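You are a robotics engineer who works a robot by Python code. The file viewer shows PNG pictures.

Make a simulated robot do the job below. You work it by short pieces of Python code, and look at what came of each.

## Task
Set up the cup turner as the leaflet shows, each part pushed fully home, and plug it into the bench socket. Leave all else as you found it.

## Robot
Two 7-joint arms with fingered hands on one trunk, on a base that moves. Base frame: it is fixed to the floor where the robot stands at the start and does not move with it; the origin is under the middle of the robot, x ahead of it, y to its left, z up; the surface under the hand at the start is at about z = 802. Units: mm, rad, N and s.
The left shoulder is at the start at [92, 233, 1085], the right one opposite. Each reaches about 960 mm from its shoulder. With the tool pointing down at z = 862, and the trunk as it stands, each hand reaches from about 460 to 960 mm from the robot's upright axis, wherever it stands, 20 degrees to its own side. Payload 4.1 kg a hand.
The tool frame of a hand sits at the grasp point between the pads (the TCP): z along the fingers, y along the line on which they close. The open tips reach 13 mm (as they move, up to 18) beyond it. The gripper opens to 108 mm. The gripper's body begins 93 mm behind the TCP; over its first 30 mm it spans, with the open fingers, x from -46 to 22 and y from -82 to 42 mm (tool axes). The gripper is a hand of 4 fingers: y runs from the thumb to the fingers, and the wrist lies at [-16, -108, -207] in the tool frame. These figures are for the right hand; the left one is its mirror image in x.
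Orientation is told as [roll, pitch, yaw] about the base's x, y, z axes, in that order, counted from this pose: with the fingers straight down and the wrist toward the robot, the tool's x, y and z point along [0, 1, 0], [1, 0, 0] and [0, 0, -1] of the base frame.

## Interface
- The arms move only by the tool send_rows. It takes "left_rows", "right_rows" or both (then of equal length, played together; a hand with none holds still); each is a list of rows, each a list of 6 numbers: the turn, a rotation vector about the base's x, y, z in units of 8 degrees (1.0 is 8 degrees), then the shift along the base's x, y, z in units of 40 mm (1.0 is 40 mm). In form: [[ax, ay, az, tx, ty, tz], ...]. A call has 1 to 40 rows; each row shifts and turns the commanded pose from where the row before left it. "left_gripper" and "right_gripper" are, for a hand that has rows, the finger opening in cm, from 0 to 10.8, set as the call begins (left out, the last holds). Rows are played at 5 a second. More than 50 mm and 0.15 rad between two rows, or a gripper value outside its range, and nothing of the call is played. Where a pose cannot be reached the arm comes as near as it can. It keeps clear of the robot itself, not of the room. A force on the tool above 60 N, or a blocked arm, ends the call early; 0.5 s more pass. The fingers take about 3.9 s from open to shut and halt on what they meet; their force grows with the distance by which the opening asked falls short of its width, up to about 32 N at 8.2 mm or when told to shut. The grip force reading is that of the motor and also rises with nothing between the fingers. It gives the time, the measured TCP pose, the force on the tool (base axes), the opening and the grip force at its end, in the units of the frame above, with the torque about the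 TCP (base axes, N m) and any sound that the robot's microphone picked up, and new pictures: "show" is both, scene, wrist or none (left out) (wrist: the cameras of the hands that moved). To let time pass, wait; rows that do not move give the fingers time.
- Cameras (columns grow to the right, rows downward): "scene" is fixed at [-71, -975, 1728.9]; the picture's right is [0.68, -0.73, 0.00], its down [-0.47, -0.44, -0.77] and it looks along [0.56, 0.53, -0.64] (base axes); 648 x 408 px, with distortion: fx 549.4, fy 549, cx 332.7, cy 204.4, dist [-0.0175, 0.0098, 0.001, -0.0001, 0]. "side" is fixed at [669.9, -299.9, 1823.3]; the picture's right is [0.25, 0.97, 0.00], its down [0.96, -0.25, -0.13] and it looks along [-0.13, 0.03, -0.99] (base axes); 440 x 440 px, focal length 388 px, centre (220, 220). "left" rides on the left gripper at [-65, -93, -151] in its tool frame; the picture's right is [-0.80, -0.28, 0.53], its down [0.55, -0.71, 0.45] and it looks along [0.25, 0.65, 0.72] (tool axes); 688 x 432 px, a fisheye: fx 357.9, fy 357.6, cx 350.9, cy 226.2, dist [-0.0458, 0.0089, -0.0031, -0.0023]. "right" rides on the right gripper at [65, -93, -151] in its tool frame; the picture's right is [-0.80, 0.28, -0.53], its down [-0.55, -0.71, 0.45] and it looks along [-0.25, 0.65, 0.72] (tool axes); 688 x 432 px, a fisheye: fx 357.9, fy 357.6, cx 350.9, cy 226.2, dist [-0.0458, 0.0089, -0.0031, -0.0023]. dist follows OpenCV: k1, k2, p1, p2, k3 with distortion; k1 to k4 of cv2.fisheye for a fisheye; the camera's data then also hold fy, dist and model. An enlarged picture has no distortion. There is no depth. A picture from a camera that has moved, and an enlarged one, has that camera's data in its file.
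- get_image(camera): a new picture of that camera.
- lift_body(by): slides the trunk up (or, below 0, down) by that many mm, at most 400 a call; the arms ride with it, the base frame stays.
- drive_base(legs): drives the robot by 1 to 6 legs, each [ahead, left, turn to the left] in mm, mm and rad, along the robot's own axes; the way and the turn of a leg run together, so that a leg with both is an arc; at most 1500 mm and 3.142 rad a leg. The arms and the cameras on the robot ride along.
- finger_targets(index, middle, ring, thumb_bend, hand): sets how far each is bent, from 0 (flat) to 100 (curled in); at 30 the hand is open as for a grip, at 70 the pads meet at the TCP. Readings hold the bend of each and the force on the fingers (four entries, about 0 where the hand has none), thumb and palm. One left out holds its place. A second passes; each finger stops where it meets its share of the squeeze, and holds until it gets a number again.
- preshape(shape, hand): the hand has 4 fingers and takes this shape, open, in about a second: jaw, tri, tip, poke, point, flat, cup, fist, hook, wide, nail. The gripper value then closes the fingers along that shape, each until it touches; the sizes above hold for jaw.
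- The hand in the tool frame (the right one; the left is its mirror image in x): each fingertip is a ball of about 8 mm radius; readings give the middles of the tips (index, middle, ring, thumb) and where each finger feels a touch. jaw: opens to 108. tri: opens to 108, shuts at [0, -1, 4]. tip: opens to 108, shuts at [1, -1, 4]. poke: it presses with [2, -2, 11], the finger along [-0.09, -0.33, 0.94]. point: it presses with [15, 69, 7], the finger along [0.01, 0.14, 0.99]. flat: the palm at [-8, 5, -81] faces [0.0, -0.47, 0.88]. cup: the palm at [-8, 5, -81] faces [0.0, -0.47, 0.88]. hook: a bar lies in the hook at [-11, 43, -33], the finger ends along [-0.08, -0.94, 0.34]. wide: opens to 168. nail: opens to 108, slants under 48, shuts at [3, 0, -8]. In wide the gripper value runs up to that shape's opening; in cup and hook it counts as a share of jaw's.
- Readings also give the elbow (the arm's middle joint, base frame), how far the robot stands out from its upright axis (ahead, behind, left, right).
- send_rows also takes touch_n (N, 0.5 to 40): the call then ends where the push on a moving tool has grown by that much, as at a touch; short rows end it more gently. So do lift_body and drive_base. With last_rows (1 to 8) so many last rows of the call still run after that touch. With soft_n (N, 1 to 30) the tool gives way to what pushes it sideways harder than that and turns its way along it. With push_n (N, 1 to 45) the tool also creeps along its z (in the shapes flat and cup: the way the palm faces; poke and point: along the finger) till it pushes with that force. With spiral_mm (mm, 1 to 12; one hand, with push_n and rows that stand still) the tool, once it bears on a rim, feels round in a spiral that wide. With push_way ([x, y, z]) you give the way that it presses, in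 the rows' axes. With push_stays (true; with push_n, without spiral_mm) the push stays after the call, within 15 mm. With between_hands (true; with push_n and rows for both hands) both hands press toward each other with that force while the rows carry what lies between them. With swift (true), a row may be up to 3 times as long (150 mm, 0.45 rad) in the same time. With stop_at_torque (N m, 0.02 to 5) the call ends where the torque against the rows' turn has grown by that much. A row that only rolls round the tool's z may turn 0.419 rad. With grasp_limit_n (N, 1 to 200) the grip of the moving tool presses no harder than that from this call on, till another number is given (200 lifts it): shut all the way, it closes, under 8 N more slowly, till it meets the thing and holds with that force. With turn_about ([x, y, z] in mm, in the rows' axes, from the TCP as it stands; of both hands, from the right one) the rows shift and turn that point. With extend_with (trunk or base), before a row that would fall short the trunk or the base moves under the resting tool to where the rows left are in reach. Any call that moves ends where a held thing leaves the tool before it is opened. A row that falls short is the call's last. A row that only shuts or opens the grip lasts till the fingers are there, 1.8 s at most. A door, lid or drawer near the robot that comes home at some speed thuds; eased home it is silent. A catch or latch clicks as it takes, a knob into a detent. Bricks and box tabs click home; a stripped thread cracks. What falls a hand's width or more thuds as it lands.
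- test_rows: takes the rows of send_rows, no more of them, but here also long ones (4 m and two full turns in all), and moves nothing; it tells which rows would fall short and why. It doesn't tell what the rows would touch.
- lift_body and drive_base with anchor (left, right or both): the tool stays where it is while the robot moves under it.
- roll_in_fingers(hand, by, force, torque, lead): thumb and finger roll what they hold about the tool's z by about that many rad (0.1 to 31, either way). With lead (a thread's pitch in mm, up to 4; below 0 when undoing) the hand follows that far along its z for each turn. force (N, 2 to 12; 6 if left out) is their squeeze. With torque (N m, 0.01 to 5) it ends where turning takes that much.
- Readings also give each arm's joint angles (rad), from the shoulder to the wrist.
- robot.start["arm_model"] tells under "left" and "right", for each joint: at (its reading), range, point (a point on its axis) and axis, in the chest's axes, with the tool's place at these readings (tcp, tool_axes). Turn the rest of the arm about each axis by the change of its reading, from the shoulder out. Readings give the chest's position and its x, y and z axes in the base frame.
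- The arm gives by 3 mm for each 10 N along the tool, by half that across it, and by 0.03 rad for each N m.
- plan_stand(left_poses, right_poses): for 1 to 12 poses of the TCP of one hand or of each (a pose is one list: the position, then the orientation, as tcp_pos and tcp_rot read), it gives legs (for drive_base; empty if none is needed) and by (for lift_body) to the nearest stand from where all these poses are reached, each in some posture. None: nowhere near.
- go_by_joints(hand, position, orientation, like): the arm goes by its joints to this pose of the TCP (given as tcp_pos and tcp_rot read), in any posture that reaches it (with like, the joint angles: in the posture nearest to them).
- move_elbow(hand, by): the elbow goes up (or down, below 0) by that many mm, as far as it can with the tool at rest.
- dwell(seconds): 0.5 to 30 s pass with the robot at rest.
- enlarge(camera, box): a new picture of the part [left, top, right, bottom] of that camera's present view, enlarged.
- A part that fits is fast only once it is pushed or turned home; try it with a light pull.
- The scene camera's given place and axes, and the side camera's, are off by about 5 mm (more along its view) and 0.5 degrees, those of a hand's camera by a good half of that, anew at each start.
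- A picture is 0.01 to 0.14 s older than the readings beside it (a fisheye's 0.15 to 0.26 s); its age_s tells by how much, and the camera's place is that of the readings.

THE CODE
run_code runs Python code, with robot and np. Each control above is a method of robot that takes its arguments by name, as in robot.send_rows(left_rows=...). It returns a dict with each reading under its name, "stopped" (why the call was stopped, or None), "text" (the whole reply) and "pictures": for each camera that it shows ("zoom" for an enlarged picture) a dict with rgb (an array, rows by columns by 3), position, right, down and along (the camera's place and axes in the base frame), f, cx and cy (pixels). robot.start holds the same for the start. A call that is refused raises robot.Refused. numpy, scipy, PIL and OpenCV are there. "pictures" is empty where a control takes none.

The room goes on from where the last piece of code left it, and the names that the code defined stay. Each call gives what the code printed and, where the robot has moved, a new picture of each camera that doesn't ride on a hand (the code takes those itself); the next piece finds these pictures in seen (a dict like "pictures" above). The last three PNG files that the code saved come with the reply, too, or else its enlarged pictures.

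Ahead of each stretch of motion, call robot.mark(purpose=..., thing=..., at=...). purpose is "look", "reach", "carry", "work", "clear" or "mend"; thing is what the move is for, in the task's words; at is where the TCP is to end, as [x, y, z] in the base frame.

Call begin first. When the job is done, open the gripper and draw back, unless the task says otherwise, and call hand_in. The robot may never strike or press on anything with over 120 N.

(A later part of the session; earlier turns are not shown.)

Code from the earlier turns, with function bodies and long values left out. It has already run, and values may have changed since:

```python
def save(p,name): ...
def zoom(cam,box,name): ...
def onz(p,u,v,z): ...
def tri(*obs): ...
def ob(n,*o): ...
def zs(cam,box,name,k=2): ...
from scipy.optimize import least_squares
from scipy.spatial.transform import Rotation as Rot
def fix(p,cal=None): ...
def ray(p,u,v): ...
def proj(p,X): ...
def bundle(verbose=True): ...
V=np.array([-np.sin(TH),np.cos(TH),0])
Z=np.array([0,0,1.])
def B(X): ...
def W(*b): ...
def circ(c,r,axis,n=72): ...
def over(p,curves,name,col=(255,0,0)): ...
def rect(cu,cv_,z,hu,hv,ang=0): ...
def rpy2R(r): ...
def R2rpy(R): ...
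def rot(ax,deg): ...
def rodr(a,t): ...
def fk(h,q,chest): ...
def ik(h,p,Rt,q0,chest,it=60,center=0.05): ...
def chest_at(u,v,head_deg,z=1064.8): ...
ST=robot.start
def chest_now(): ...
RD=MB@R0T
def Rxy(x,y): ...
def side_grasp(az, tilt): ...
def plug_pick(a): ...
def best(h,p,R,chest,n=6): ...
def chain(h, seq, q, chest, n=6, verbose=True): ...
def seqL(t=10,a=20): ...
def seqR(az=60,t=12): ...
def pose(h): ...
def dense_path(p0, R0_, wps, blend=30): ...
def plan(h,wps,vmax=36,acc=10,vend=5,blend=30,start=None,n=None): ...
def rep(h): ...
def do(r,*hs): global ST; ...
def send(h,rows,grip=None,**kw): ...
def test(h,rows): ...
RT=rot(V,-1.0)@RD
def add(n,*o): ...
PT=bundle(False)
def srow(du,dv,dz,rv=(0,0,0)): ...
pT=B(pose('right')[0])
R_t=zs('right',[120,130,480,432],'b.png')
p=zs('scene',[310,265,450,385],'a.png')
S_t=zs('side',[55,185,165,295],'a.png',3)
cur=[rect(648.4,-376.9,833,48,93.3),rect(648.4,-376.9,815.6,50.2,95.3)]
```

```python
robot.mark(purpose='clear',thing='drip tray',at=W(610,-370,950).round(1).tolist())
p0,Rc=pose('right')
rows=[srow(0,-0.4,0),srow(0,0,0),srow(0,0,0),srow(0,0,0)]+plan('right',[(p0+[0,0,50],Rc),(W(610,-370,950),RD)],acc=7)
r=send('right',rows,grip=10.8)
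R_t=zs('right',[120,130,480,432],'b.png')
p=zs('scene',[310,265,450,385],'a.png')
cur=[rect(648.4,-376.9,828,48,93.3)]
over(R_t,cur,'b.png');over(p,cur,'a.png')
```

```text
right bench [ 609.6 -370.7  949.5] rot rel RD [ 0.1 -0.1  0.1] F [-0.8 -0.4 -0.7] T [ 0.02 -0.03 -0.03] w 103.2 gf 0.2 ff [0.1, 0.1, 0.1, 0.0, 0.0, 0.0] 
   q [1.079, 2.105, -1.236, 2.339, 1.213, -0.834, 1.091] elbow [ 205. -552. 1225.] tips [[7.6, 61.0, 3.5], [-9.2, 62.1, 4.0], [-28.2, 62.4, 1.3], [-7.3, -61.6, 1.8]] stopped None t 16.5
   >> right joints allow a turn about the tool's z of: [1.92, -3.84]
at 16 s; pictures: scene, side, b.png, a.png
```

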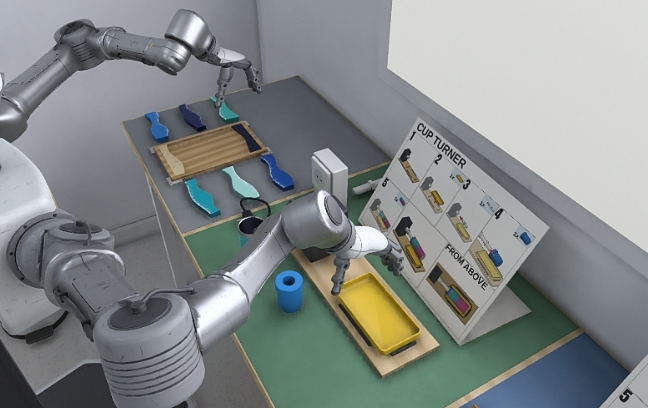

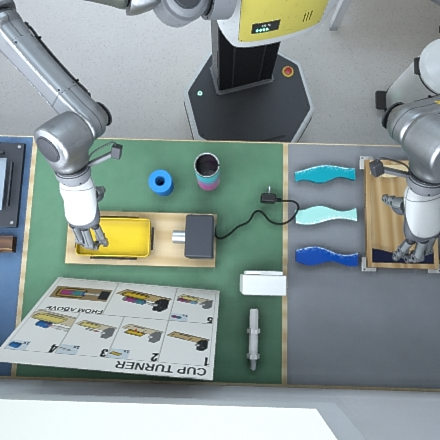

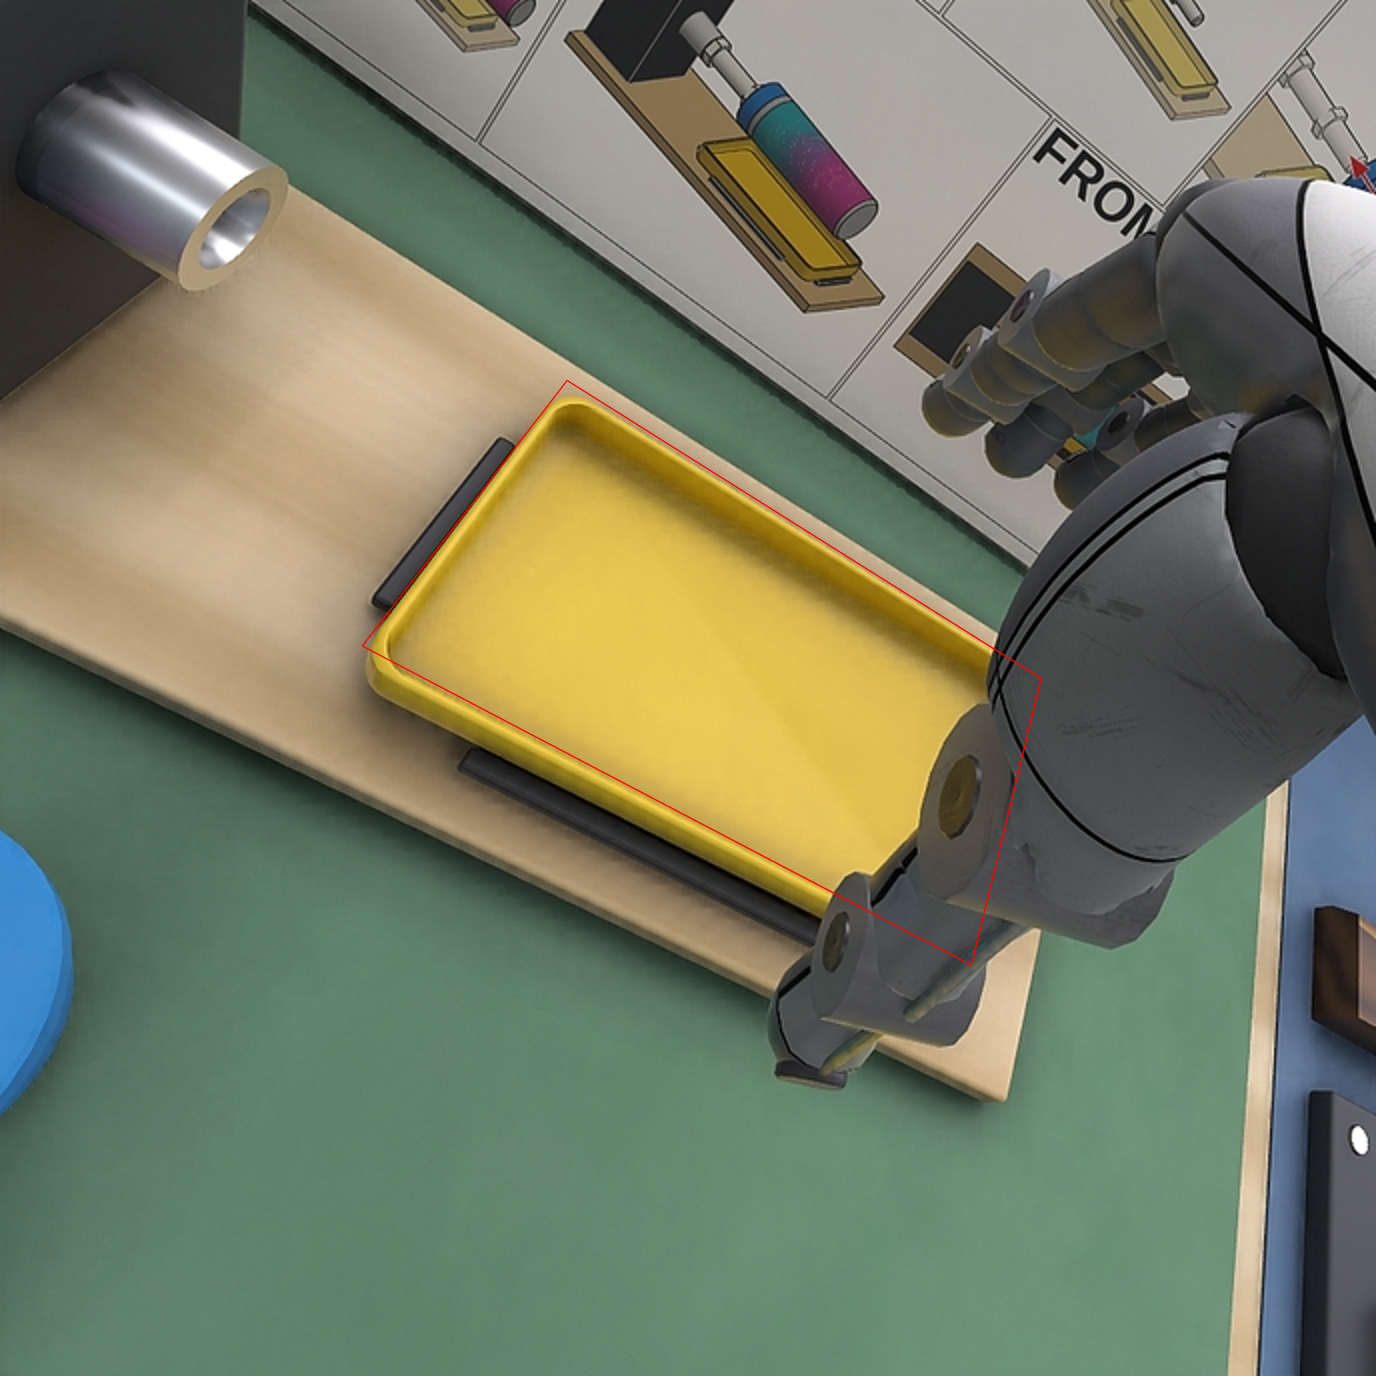

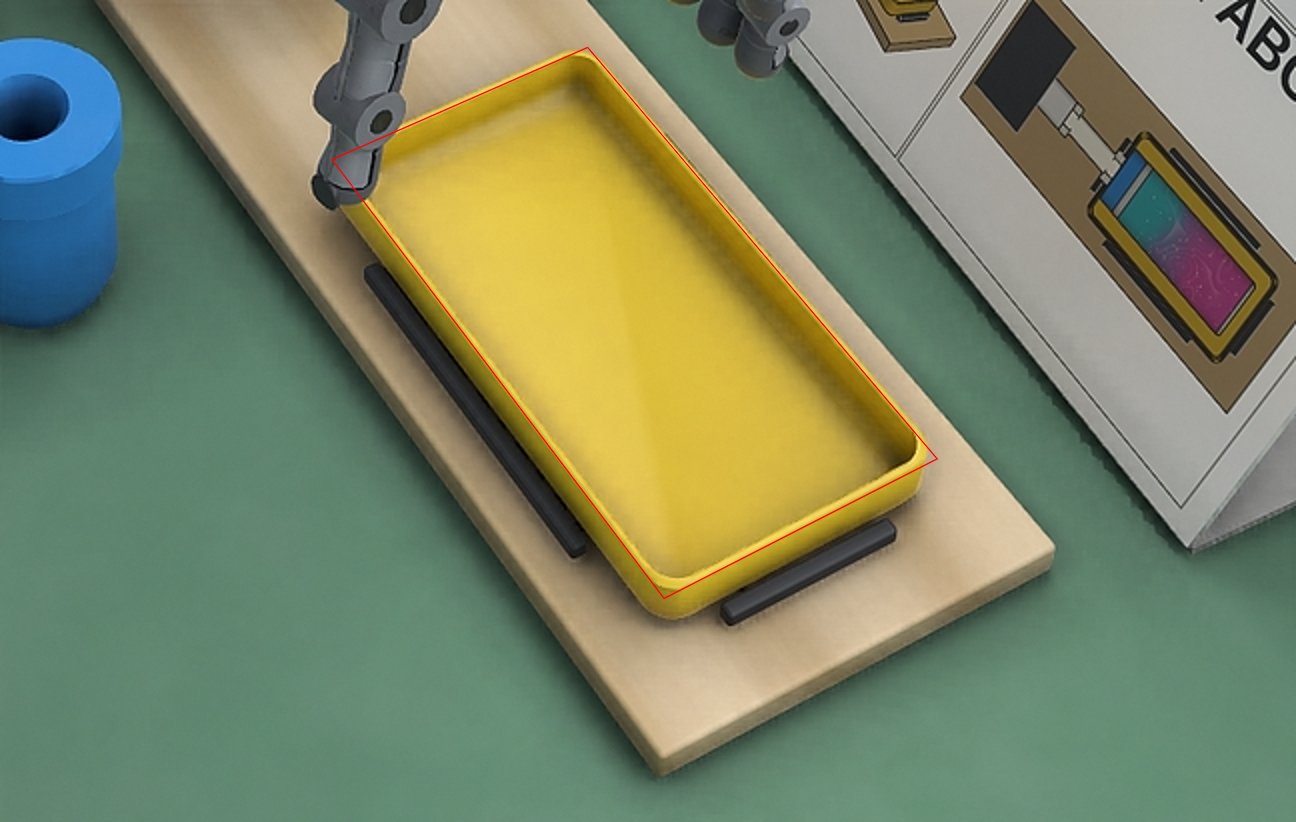

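```python
robot.mark(purpose='reach',thing='spindle',at=W(904,-11,817).round(1).tolist())
r=do(robot.drive_base(legs=[[17,-24,-0.70]]),'left','right')
print(ST['robot x, y, heading'],ST['chest position'])
L1=robot.get_image(camera='left')['pictures']['left'];L1['cam']='left';save(L1,'a.png')
```

```text
left bench [ 656.9 -228.9 1023.1] rot rel RD [  0.1   0.  -23.6] F [-0.6  0.6  0.6] T [ 0.01  0.01 -0.01] w 107.8 gf 0.0 ff [0.0, 0.0, 0.0, 0.1, 0.1, 0.0] 
   q [1.543, 0.833, -1.091, 1.937, 1.124, -1.613, 1.384] elbow [ 570.  161. 1142.] tips [[-9.4, 61.5, 4.1], [9.5, 61.5, 4.3], [28.5, 61.4, 0.0], [6.9, -61.2, 2.5]] stopped None t 19.0
right bench [ 246.3 -698.9  948.5] rot rel RD [  0.2  -0.  -39.9] F [-0.1  0.6  0.2] T [0.   0.03 0.  ] w 103.2 gf 0.1 ff [0.0, 0.0, 0.1, 0.1, 0.1, 0.0] 
   q [1.079, 2.105, -1.236, 2.339, 1.215, -0.834, 1.091] elbow [-181. -578. 1223.] tips [[7.6, 61.0, 3.5], [-9.2, 62.1, 4.0], [-28.2, 62.4, 1.3], [-7.3, -61.6, 1.8]] stopped None t 19.0
[5.3, -29.3, -0.688] [9.9, -30.9, 1064.8]
at 19 s; pictures: scene, side, a.png
```

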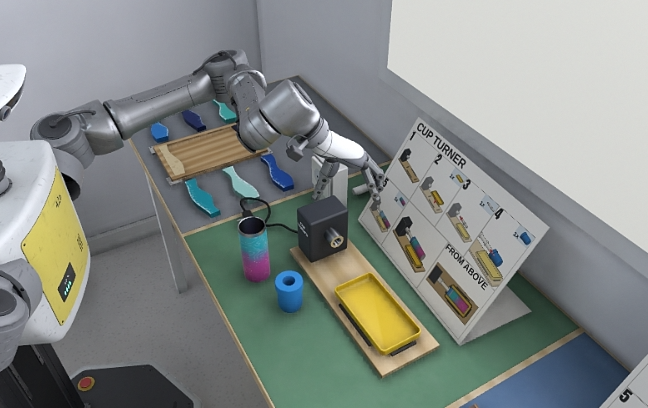

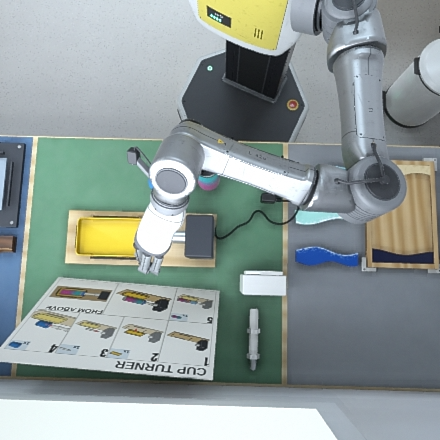

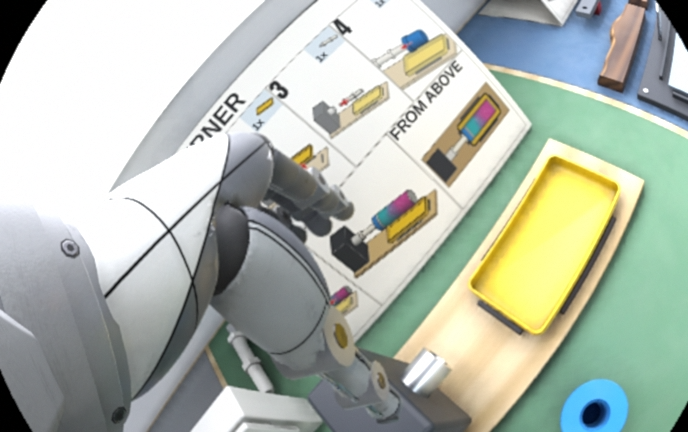

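```python
p=zs('left',[295,10,470,150],'a.png')
L_2=zs('left',[390,250,640,432],'b.png')
for n in ['hub','rail1_near','rail1_far','railN_+','foam_top']: print(n,proj(L_2,PT[n]))
L_3=zs('left',[210,310,300,400],'c.png',1)
for n in ['A_n-','A_n+','A_f+','A_f-','B_n-','B_n+','B_f+','B_f-']: print(n,proj(L_3,PT[n]))
```

```text
hub [[166.65 554.77]]
rail1_near [[462.57 488.41]]
rail1_far [[289.91 368.19]]
railN_+ [[632.83 432.01]]
foam_top [[934.49 942.  ]]
A_n- [[340.96 378.97]]
A_n+ [[296.29 435.08]]
A_f+ [[281.16 403.24]]
A_f- [[324.83 347.88]]
B_n- [[250.82 197.71]]
B_n+ [[209.66 248.54]]
B_f+ [[196.92 221.3 ]]
B_f- [[237.21 171.01]]
at 19 s; pictures: a.png, b.png, c.png
```

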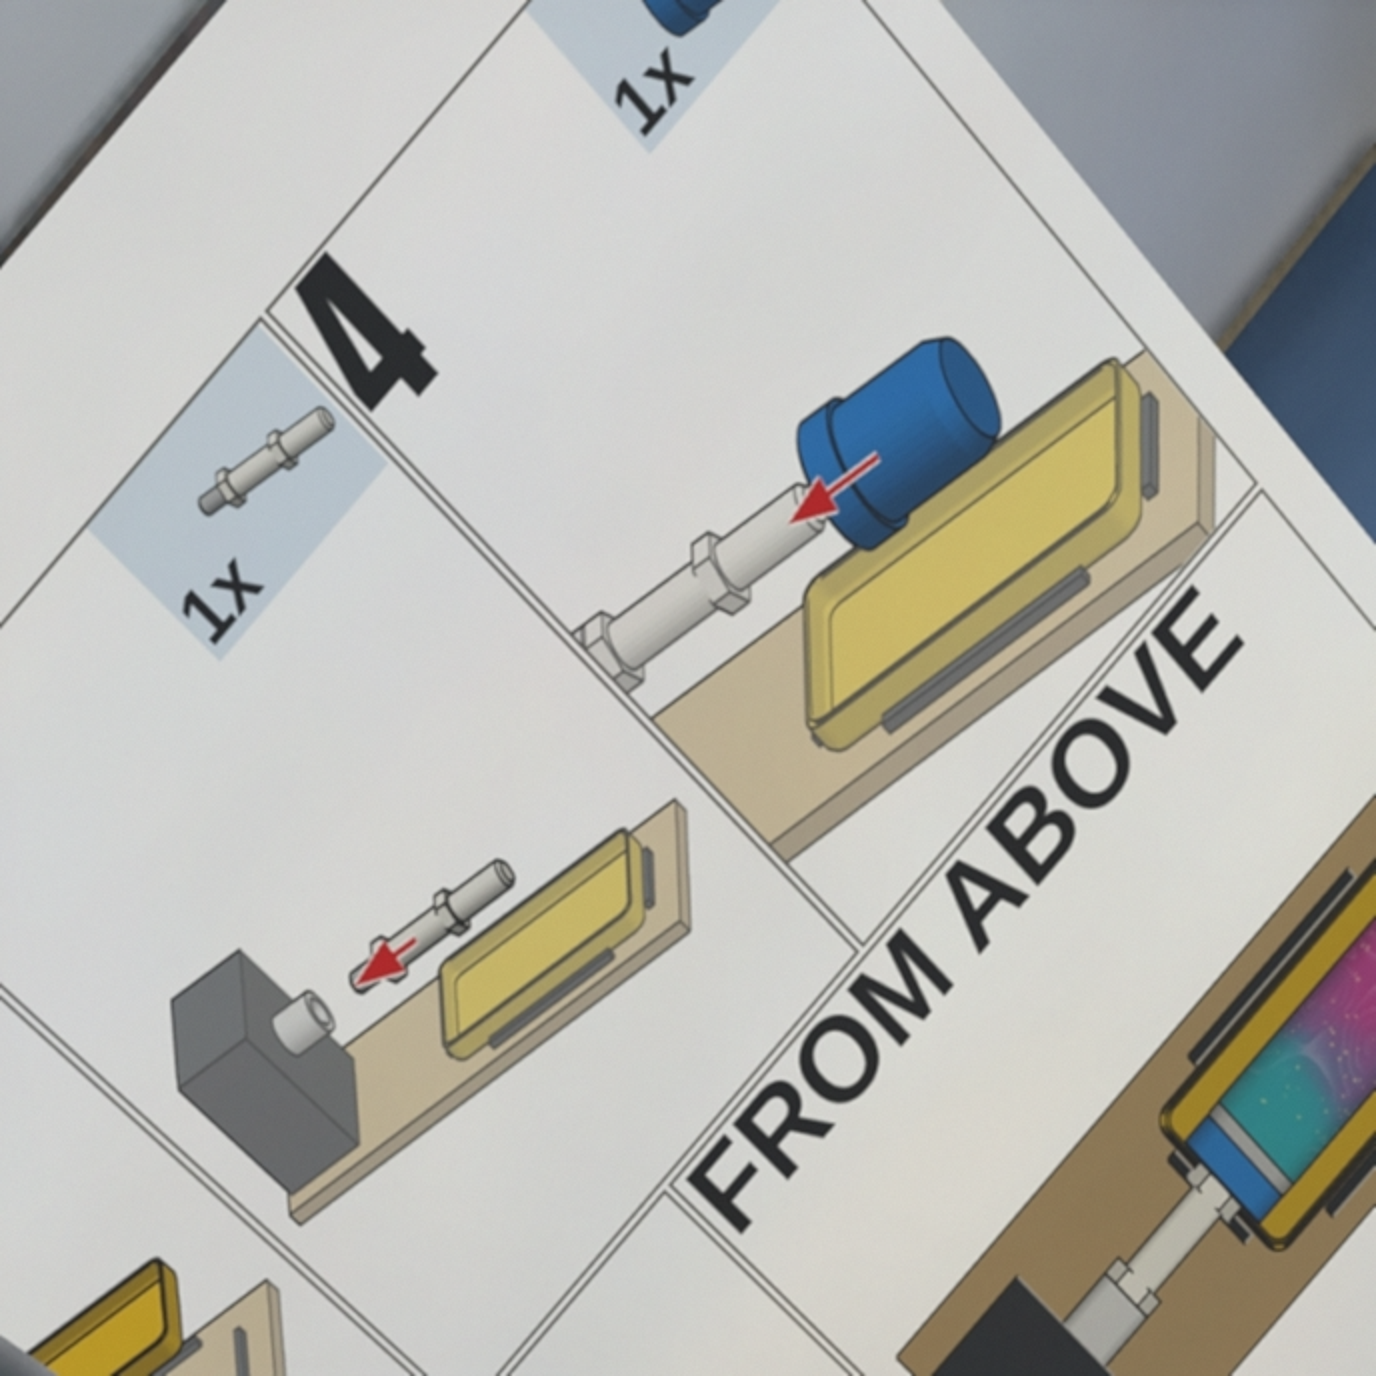

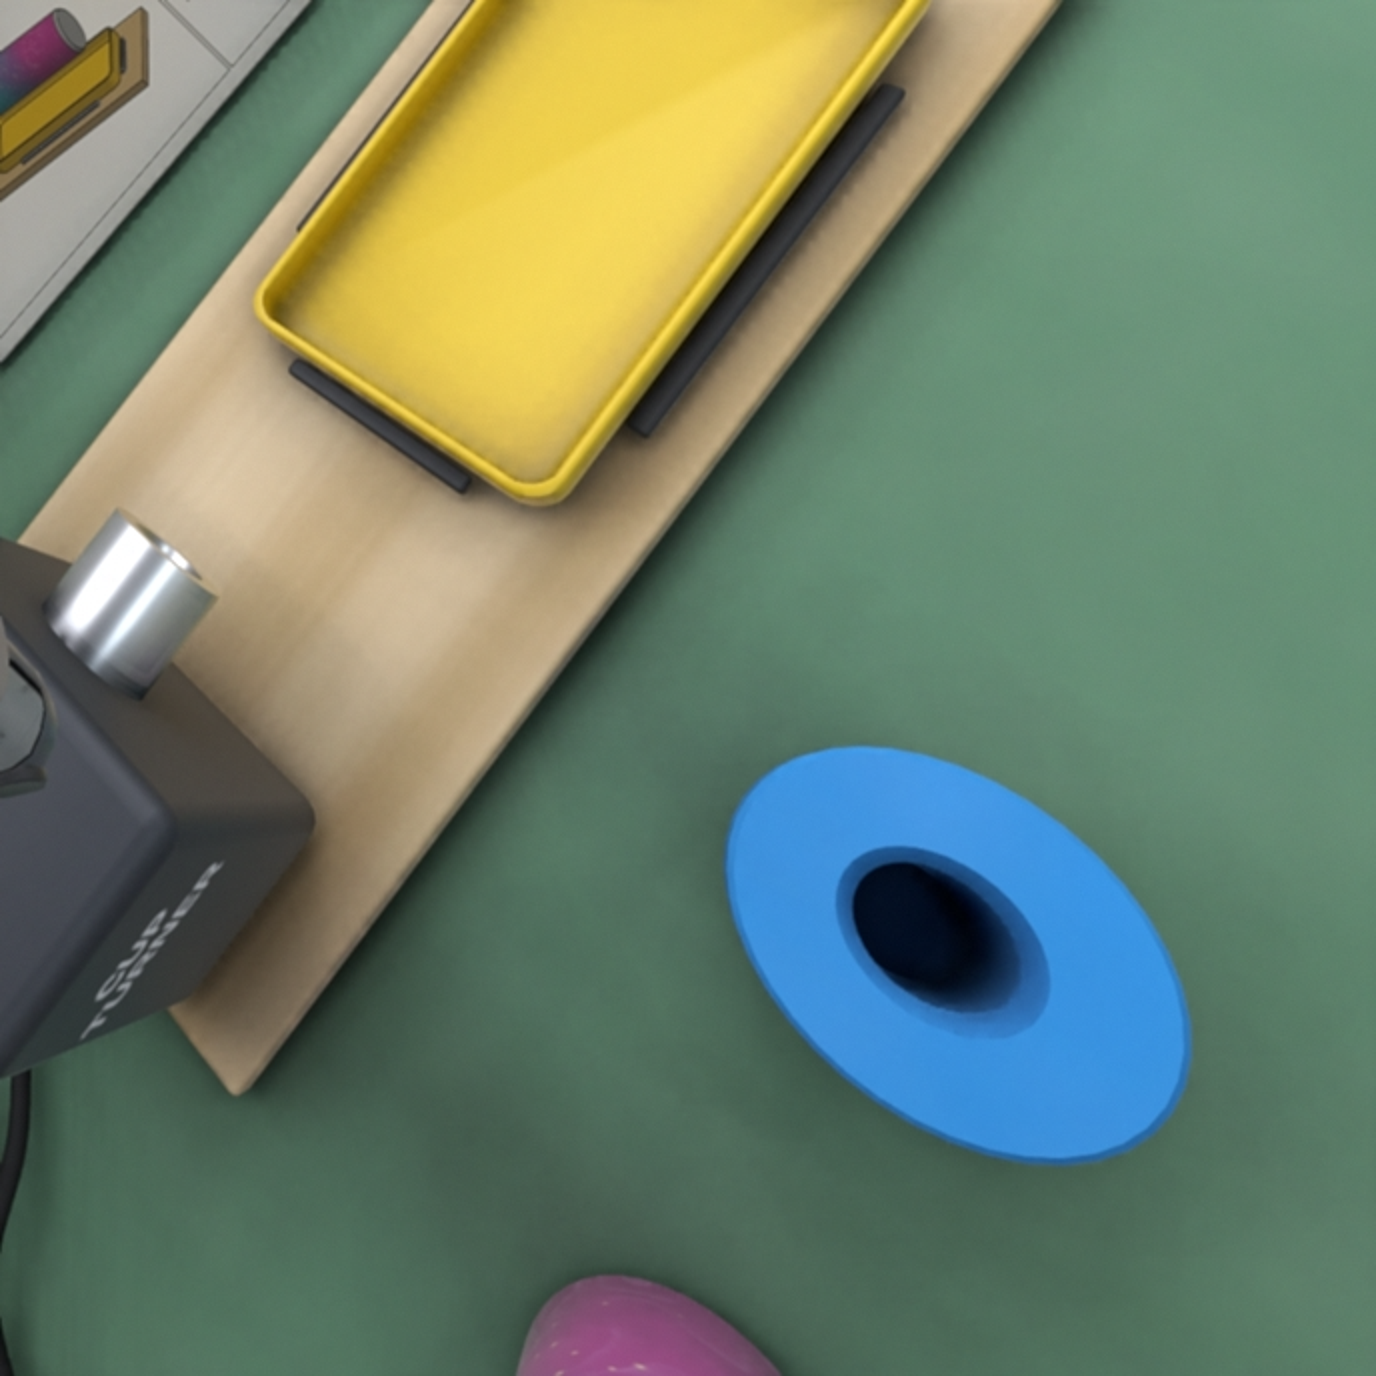

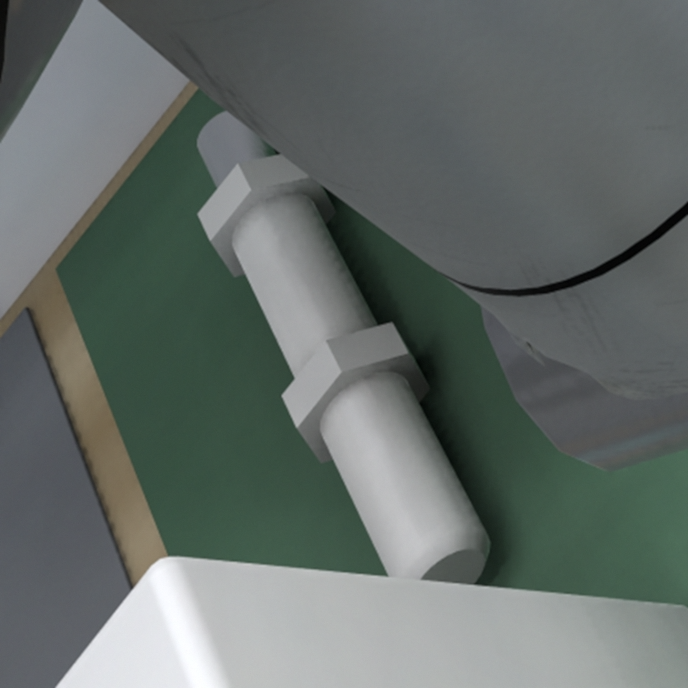

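```python
r=do(robot.preshape(shape='tri',hand='left'),'left')
RS=rot(V,-5)@rot(Z,-90.3)@RD
wp=[(W(800,-15,1015),rot(Z,-80)@RD),(W(903,-11,950),RS),(W(908,-11,860),RS)]
rows=plan('left',wp+[(W(910,-11,820),RS)]); r=test('left',rows)
_=chain('left',[('w',p,R) for p,R in wp],np.array(ST['left_joint angles']),chest_now())
```

```text
left bench [ 657.5 -227.9 1023.2] rot rel RD [  0.1   0.1 -23.4] F [-0.2  0.2 -0.1] T [0. 0. 0.] w 105.6 gf 0.1 ff [0.1, 0.0, 0.1, 0.1, 0.0, 0.0] 
   q [1.543, 0.833, -1.091, 1.937, 1.124, -1.613, 1.384] elbow [ 574.  162. 1139.] tips [[-10.0, 60.5, 4.0], [9.5, 61.5, 4.3], [27.0, -7.6, -56.0], [6.9, -61.2, 2.5]] stopped None t 19.9
19 every row is in reach
left fingertips at the last pose, as now bent (base frame): [[843.0, -319.0, 816.0], [862.0, -326.0, 818.0], [893.0, -262.0, 879.0], [894.0, -207.0, 820.0]]
  w       err 0 marg 0.56 [ 1.38  1.19 -0.94  1.44  1.91 -1.28 -0.41] [ 541.  307. 1135.]
  w       err 0 marg 0.55 [ 1.4   0.85 -0.81  0.74  1.77 -1.45 -1.03] [ 575.  188. 1102.]
  w       err 0 marg 0.57 [ 1.26  0.79 -0.72  0.72  1.69 -1.38 -1.1 ] [ 574.  183. 1049.]
at 20 s; pictures: scene, side
```

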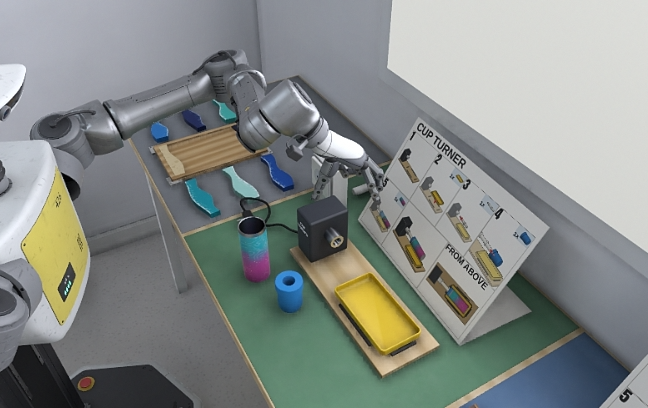

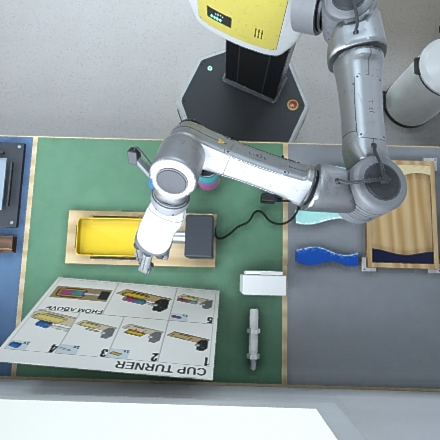

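```python
wp=[(W(800,-15,1015),rot(Z,-80)@RD),(W(903,-11,950),RS),(W(908,-11,850),RS)]
r=send('left',plan('left',wp,blend=45),grip=5.0)
print(ST['chest position'])
L_4=zs('left',[300,180,520,400],'a.png')
def spindle_curves(tip,ax,up=Z):
    ax=ax/np.linalg.norm(ax); s=np.cross(up,ax);s/=np.linalg.norm(s);u_=np.cross(ax,s)
    hx=lambda d:np.array([tip-ax*d+16*(np.cos(t)*s+np.sin(t)*u_) for t in np.radians(np.arange(7)*60)])
    return [circ(tip,6,ax),circ(tip-ax*2,8,ax),hx(28.5),hx(38.5),hx(90),hx(100),circ(tip-ax*147.5,10.6,ax),circ(tip-ax*150,8,ax)]
over(L_4,spindle_curves(W(969.2,-11.4,812.5),W(1,-0.006,0)),'a.png')
```

```text
left bench [907.3  -9.8 852.3] rot rel RD [  4.   -3.7 -90.1] F [0.1 0.  0.9] T [-0.    0.04  0.04] w 50.4 gf 0.1 ff [0.0, 0.0, 0.0, 0.0, 0.0, 0.0] 
   q [1.269, 0.829, -0.827, 0.761, 1.78, -1.328, -1.089] elbow [ 570.  192. 1053.] tips [[-8.9, 32.4, 3.7], [10.9, 33.1, 3.4], [26.9, -8.1, -59.8], [2.7, -32.3, 3.2]] stopped None t 24.5
   >> left joints allow a turn about the tool's z of: [0.0, -2.967]
[9.8, -31.1, 1064.6]
at 25 s; pictures: scene, side, a.png
```

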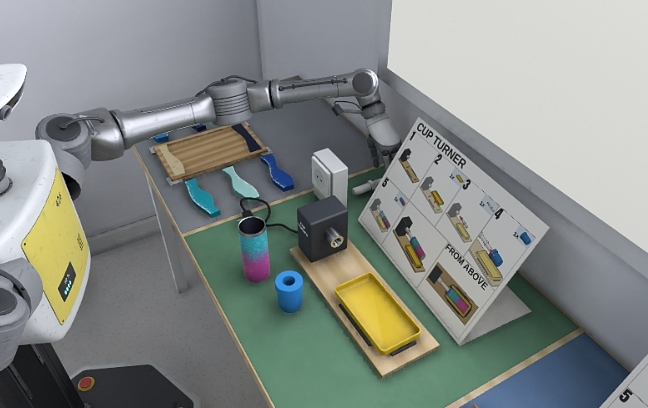

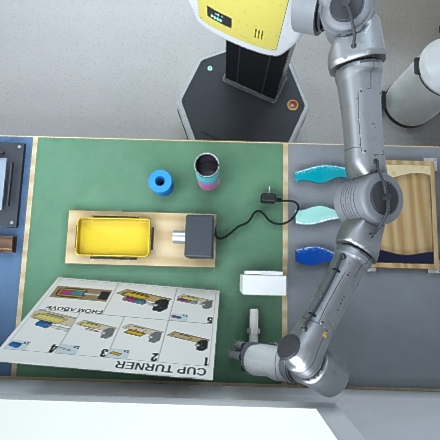

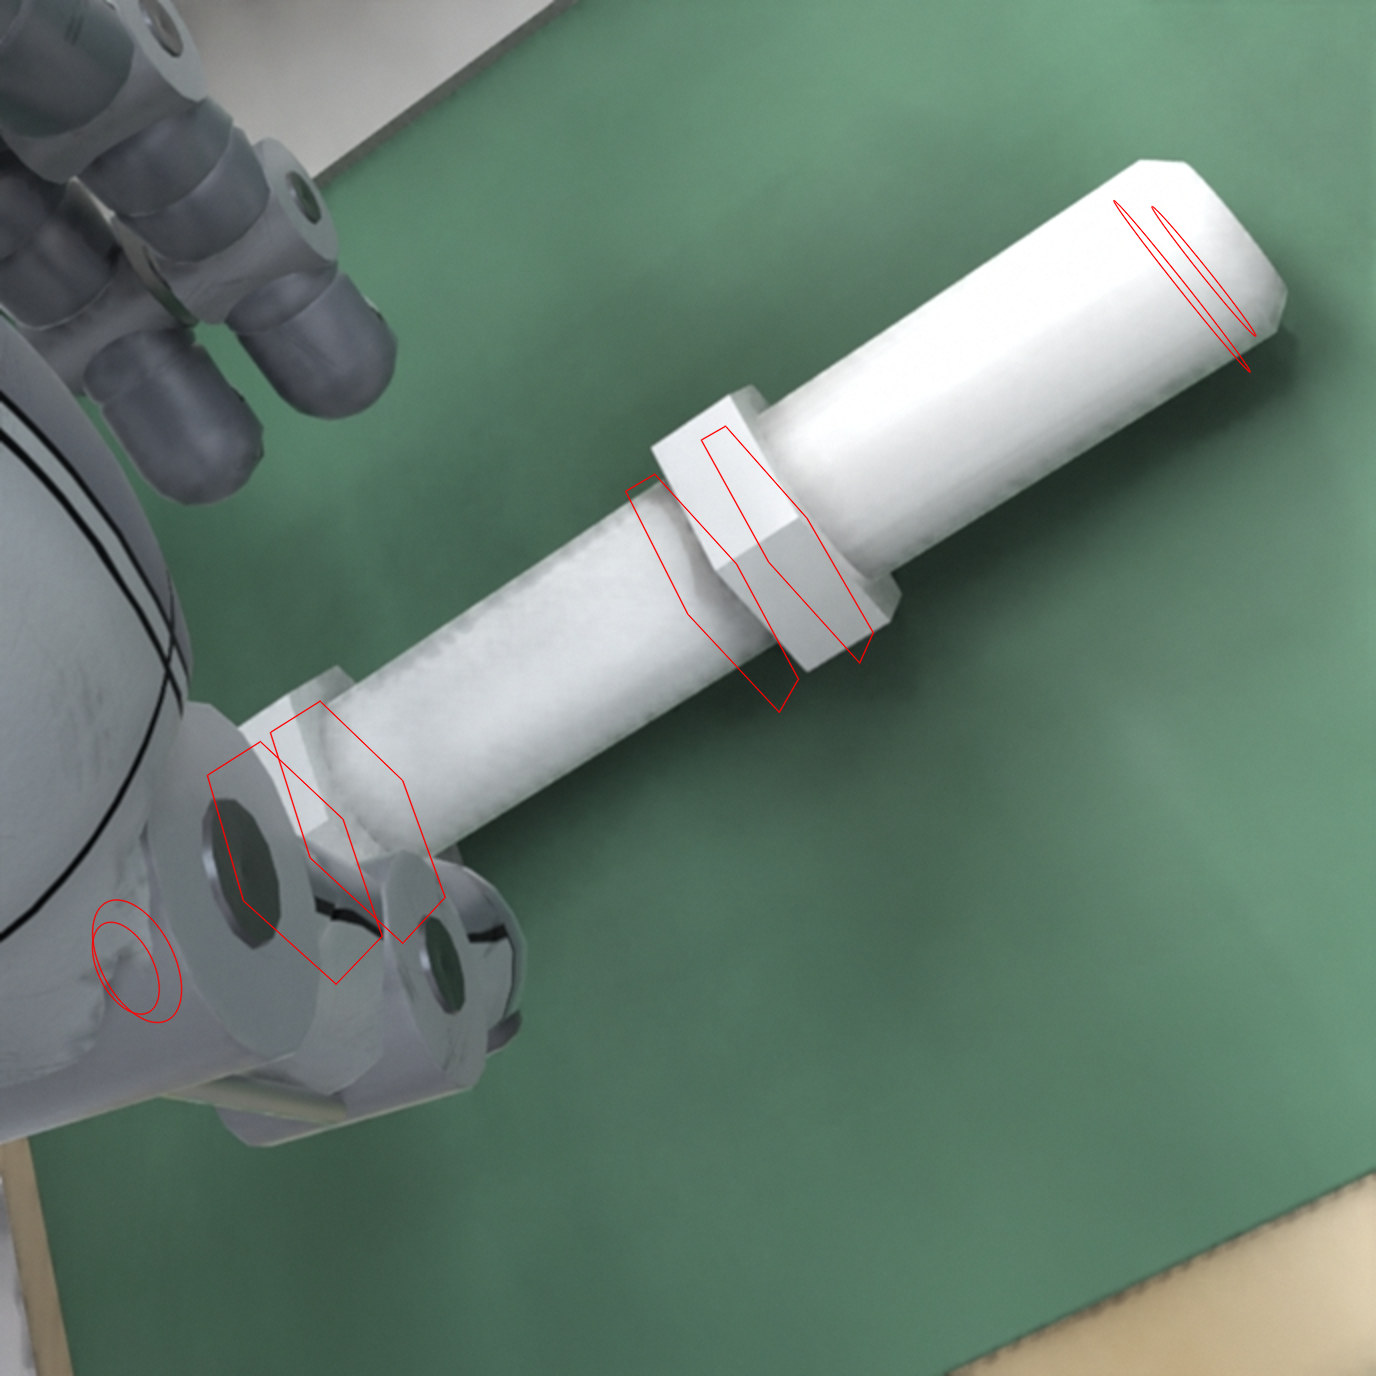

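```python
def tips(h):
    p,R=pose(h); return p+np.array(ST[h+'_fingertips'])@R.T
print(proj(L_4,tips('left')))
def hexpt(tip,ax,d,k,up=Z):
    ax=ax/np.linalg.norm(ax); s=np.cross(up,ax);s/=np.linalg.norm(s);u_=np.cross(ax,s);t=np.radians(60*k)
    return tip-ax*d+16*(np.cos(t)*s+np.sin(t)*u_)
tip0=W(969.2,-11.4,812.5);ax0=W(1,-0.006,0)
ob_=[(100,2,729,396),(100,1,797,517),(90,2,651,448),(90,1,716,569),(100,0,891,621),(90,0,808,671),(100,3,752,384),(100,5,901,594),(38.5,2,290,697),(38.5,3,339,666),(38.5,1,327,820)]
P3=np.array([hexpt(tip0,ax0,d,k) for d,k,_,_ in ob_]);uv=np.array([o[2:] for o in ob_],float)
s=least_squares(lambda x:(proj(L_4,P3+W(x))-uv).ravel(),np.zeros(3));print(s.x,np.abs(s.fun).max())
c=P3.mean(0)
s=least_squares(lambda x:(proj(L_4,(P3-c)@Rot.from_rotvec(W(x[3:])/57.3).as_matrix().T+c+W(x[:3]))-uv).ravel(),np.zeros(6));print(s.x,np.abs(s.fun).max())
L_5=zs('left',[300,180,520,400],'a.png')
cam=fix(L_5)['position']
over(L_5,spindle_curves(tip0,ax0)+[circ(t,8,t-cam) for t in tips('left')],'a.png')
S_5=zs('side',[215,300,305,390],'b.png')
over(S_5,spindle_curves(tip0,ax0)+[circ(t,8,Z) for t in tips('left')],'b.png')
C_5=zs('scene',[335,120,420,200],'c.png')
over(C_5,spindle_curves(tip0,ax0)+[circ(t,8,t-C_5['position']) for t in tips('left')],'c.png')
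print(L_5['position'],L_4['position'])
```

```text
[[ 309.32  363.83]
 [ 167.55  451.53]
 [-338.96  664.86]
 [ 412.08  961.16]]
[-5.5  -0.84  2.79] 3.010553476474513
[-5.52 -0.8   2.87  0.37  0.   -0.07] 2.2658827467703304
[ 820.2 -149.9  997.6] [ 820.2 -149.9  997.6]
at 25 s; pictures: a.png, b.png, c.png
```

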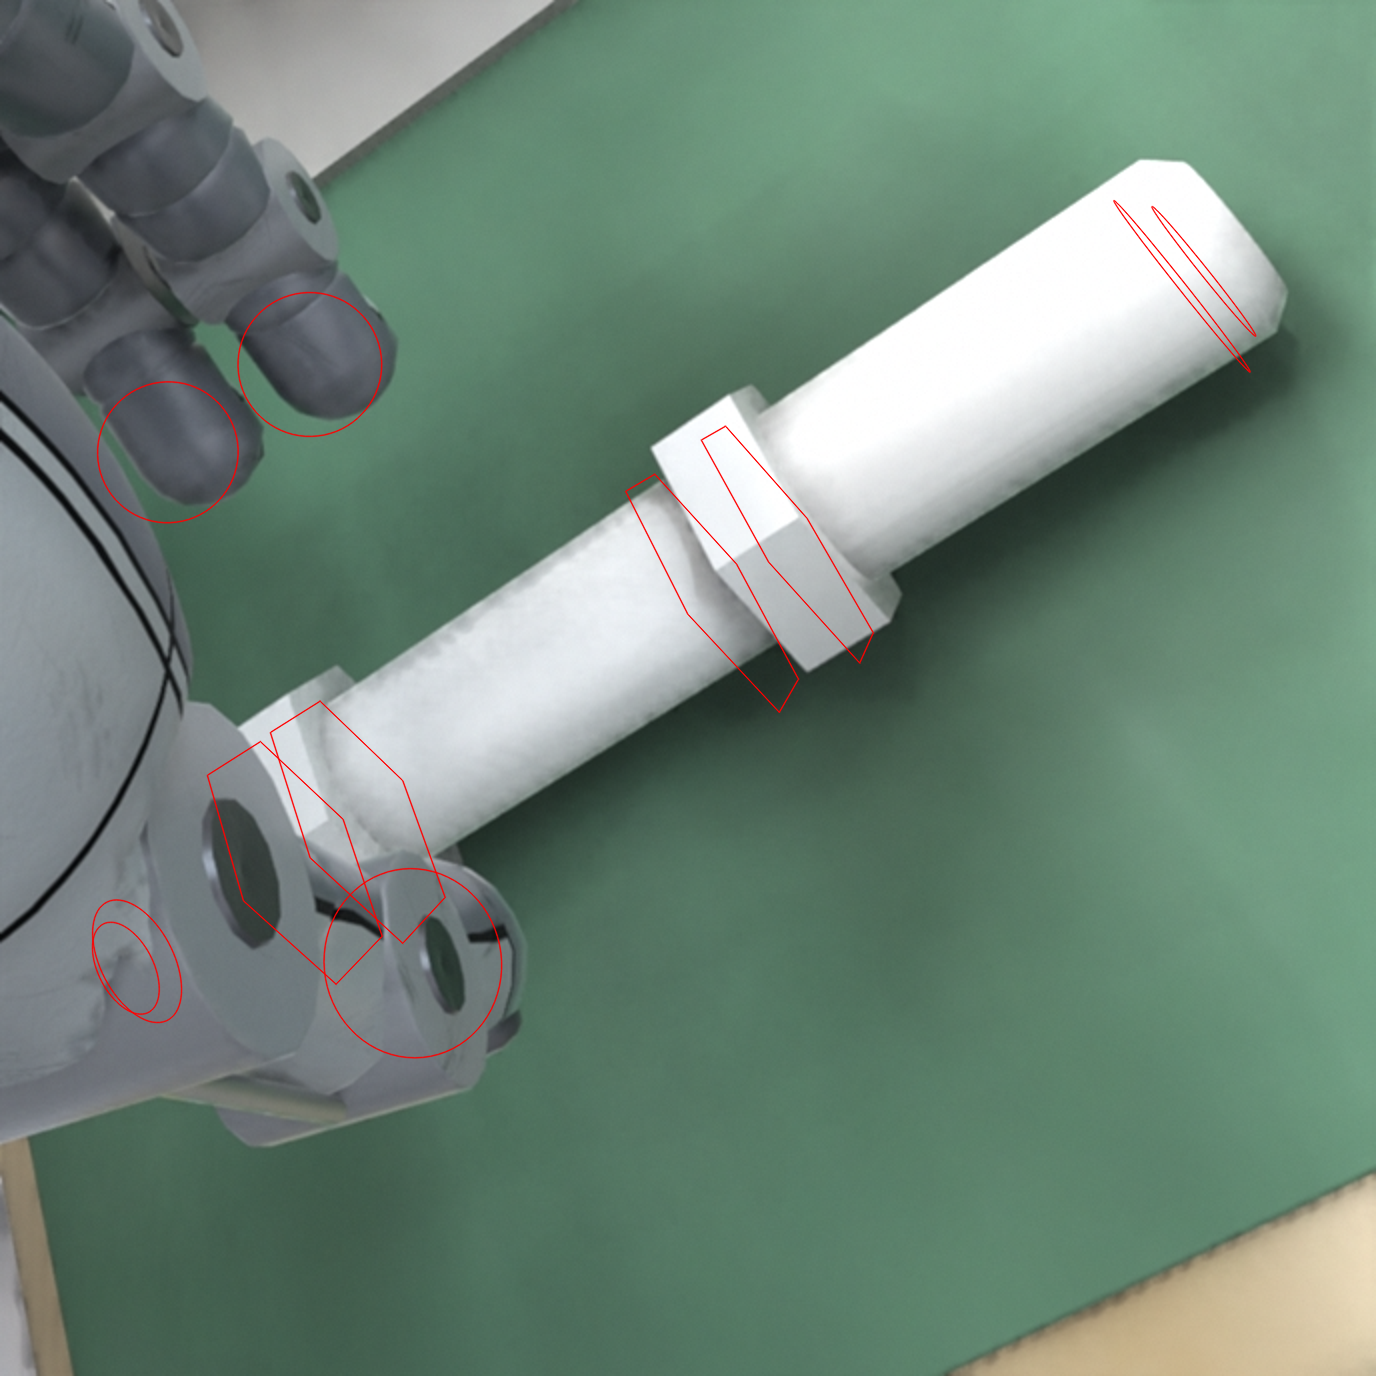

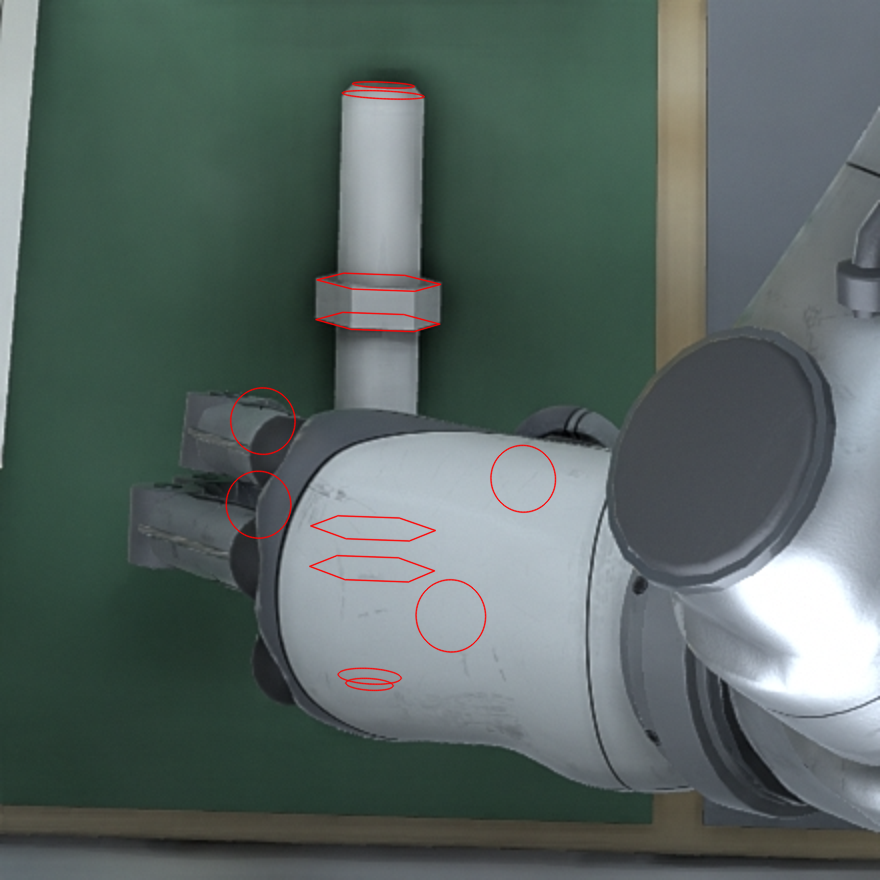

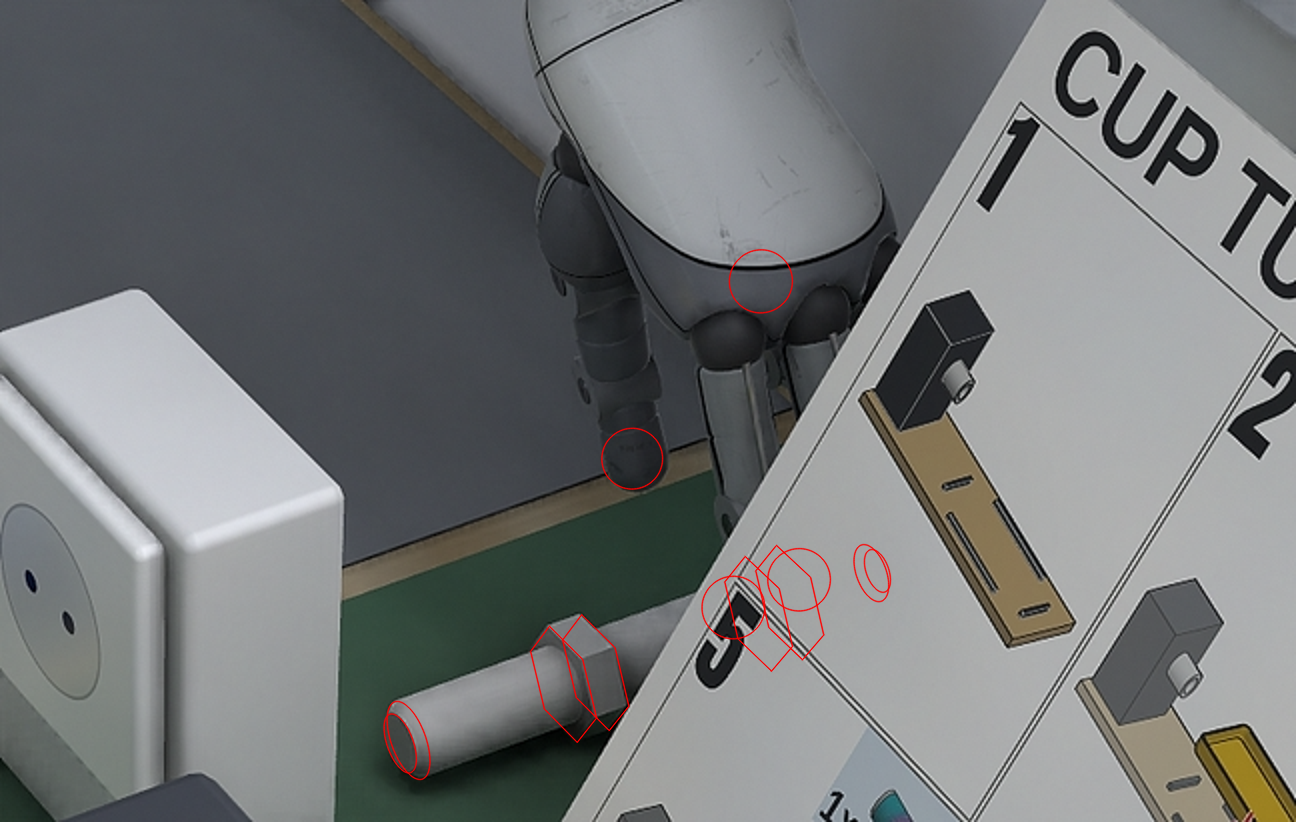

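```python
r=send('left',plan('left',[(W(907.3,-11.3,817.8),RS)],vmax=12,vend=3),touch_n=6)
r=send('left',[[0]*6]*7,grip=0)
L_5=zs('left',[270,160,520,410],'a.png')
```

```text
left bench [908.2 -12.  816.6] rot rel RD [  4.1  -4.3 -90.5] F [0.3 0.2 0.1] T [-0.   -0.02  0.  ] w 50.4 gf 0.1 ff [0.1, 0.0, 0.0, 0.1, 0.0, 0.1] 
   q [1.232, 0.792, -0.815, 0.723, 1.766, -1.295, -1.143] elbow [ 569.  188. 1036.] tips [[-8.9, 32.4, 3.7], [10.9, 33.1, 3.4], [26.9, -8.1, -59.8], [2.7, -32.3, 3.2]] stopped None t 26.6
   >> left joints allow a turn about the tool's z of: [0.0, -2.967]
left bench [908.2 -12.  816.3] rot rel RD [  4.1  -4.3 -90.5] F [-0.5  0.5 -0.1] T [-0.03 -0.02  0.  ] w 12.3 gf 32.1 ff [14.5, 16.9, 0.1, 0.0, 30.8, 0.0] 
   q [1.23, 0.794, -0.815, 0.724, 1.766, -1.293, -1.143] elbow [ 569.  189. 1034.] tips [[-8.7, 13.2, 4.4], [6.6, 15.2, 4.1], [27.7, -5.1, -72.0], [-0.2, -16.3, 2.8]] stopped None t 29.9
   >> left_mean force: [-0.02, 0.08, 0.07] | left_touch: [[-9.7, 8.8, 2.4], [5.7, 9.3, 3.5], -, [-0.6, -10.8, 1.7]] | right_mean force: [-0.08, 0.14, 0.02] | left joints allow a turn about the tool's z of: [0.0, -2.967]
at 30 s; pictures: scene, side, a.png
```

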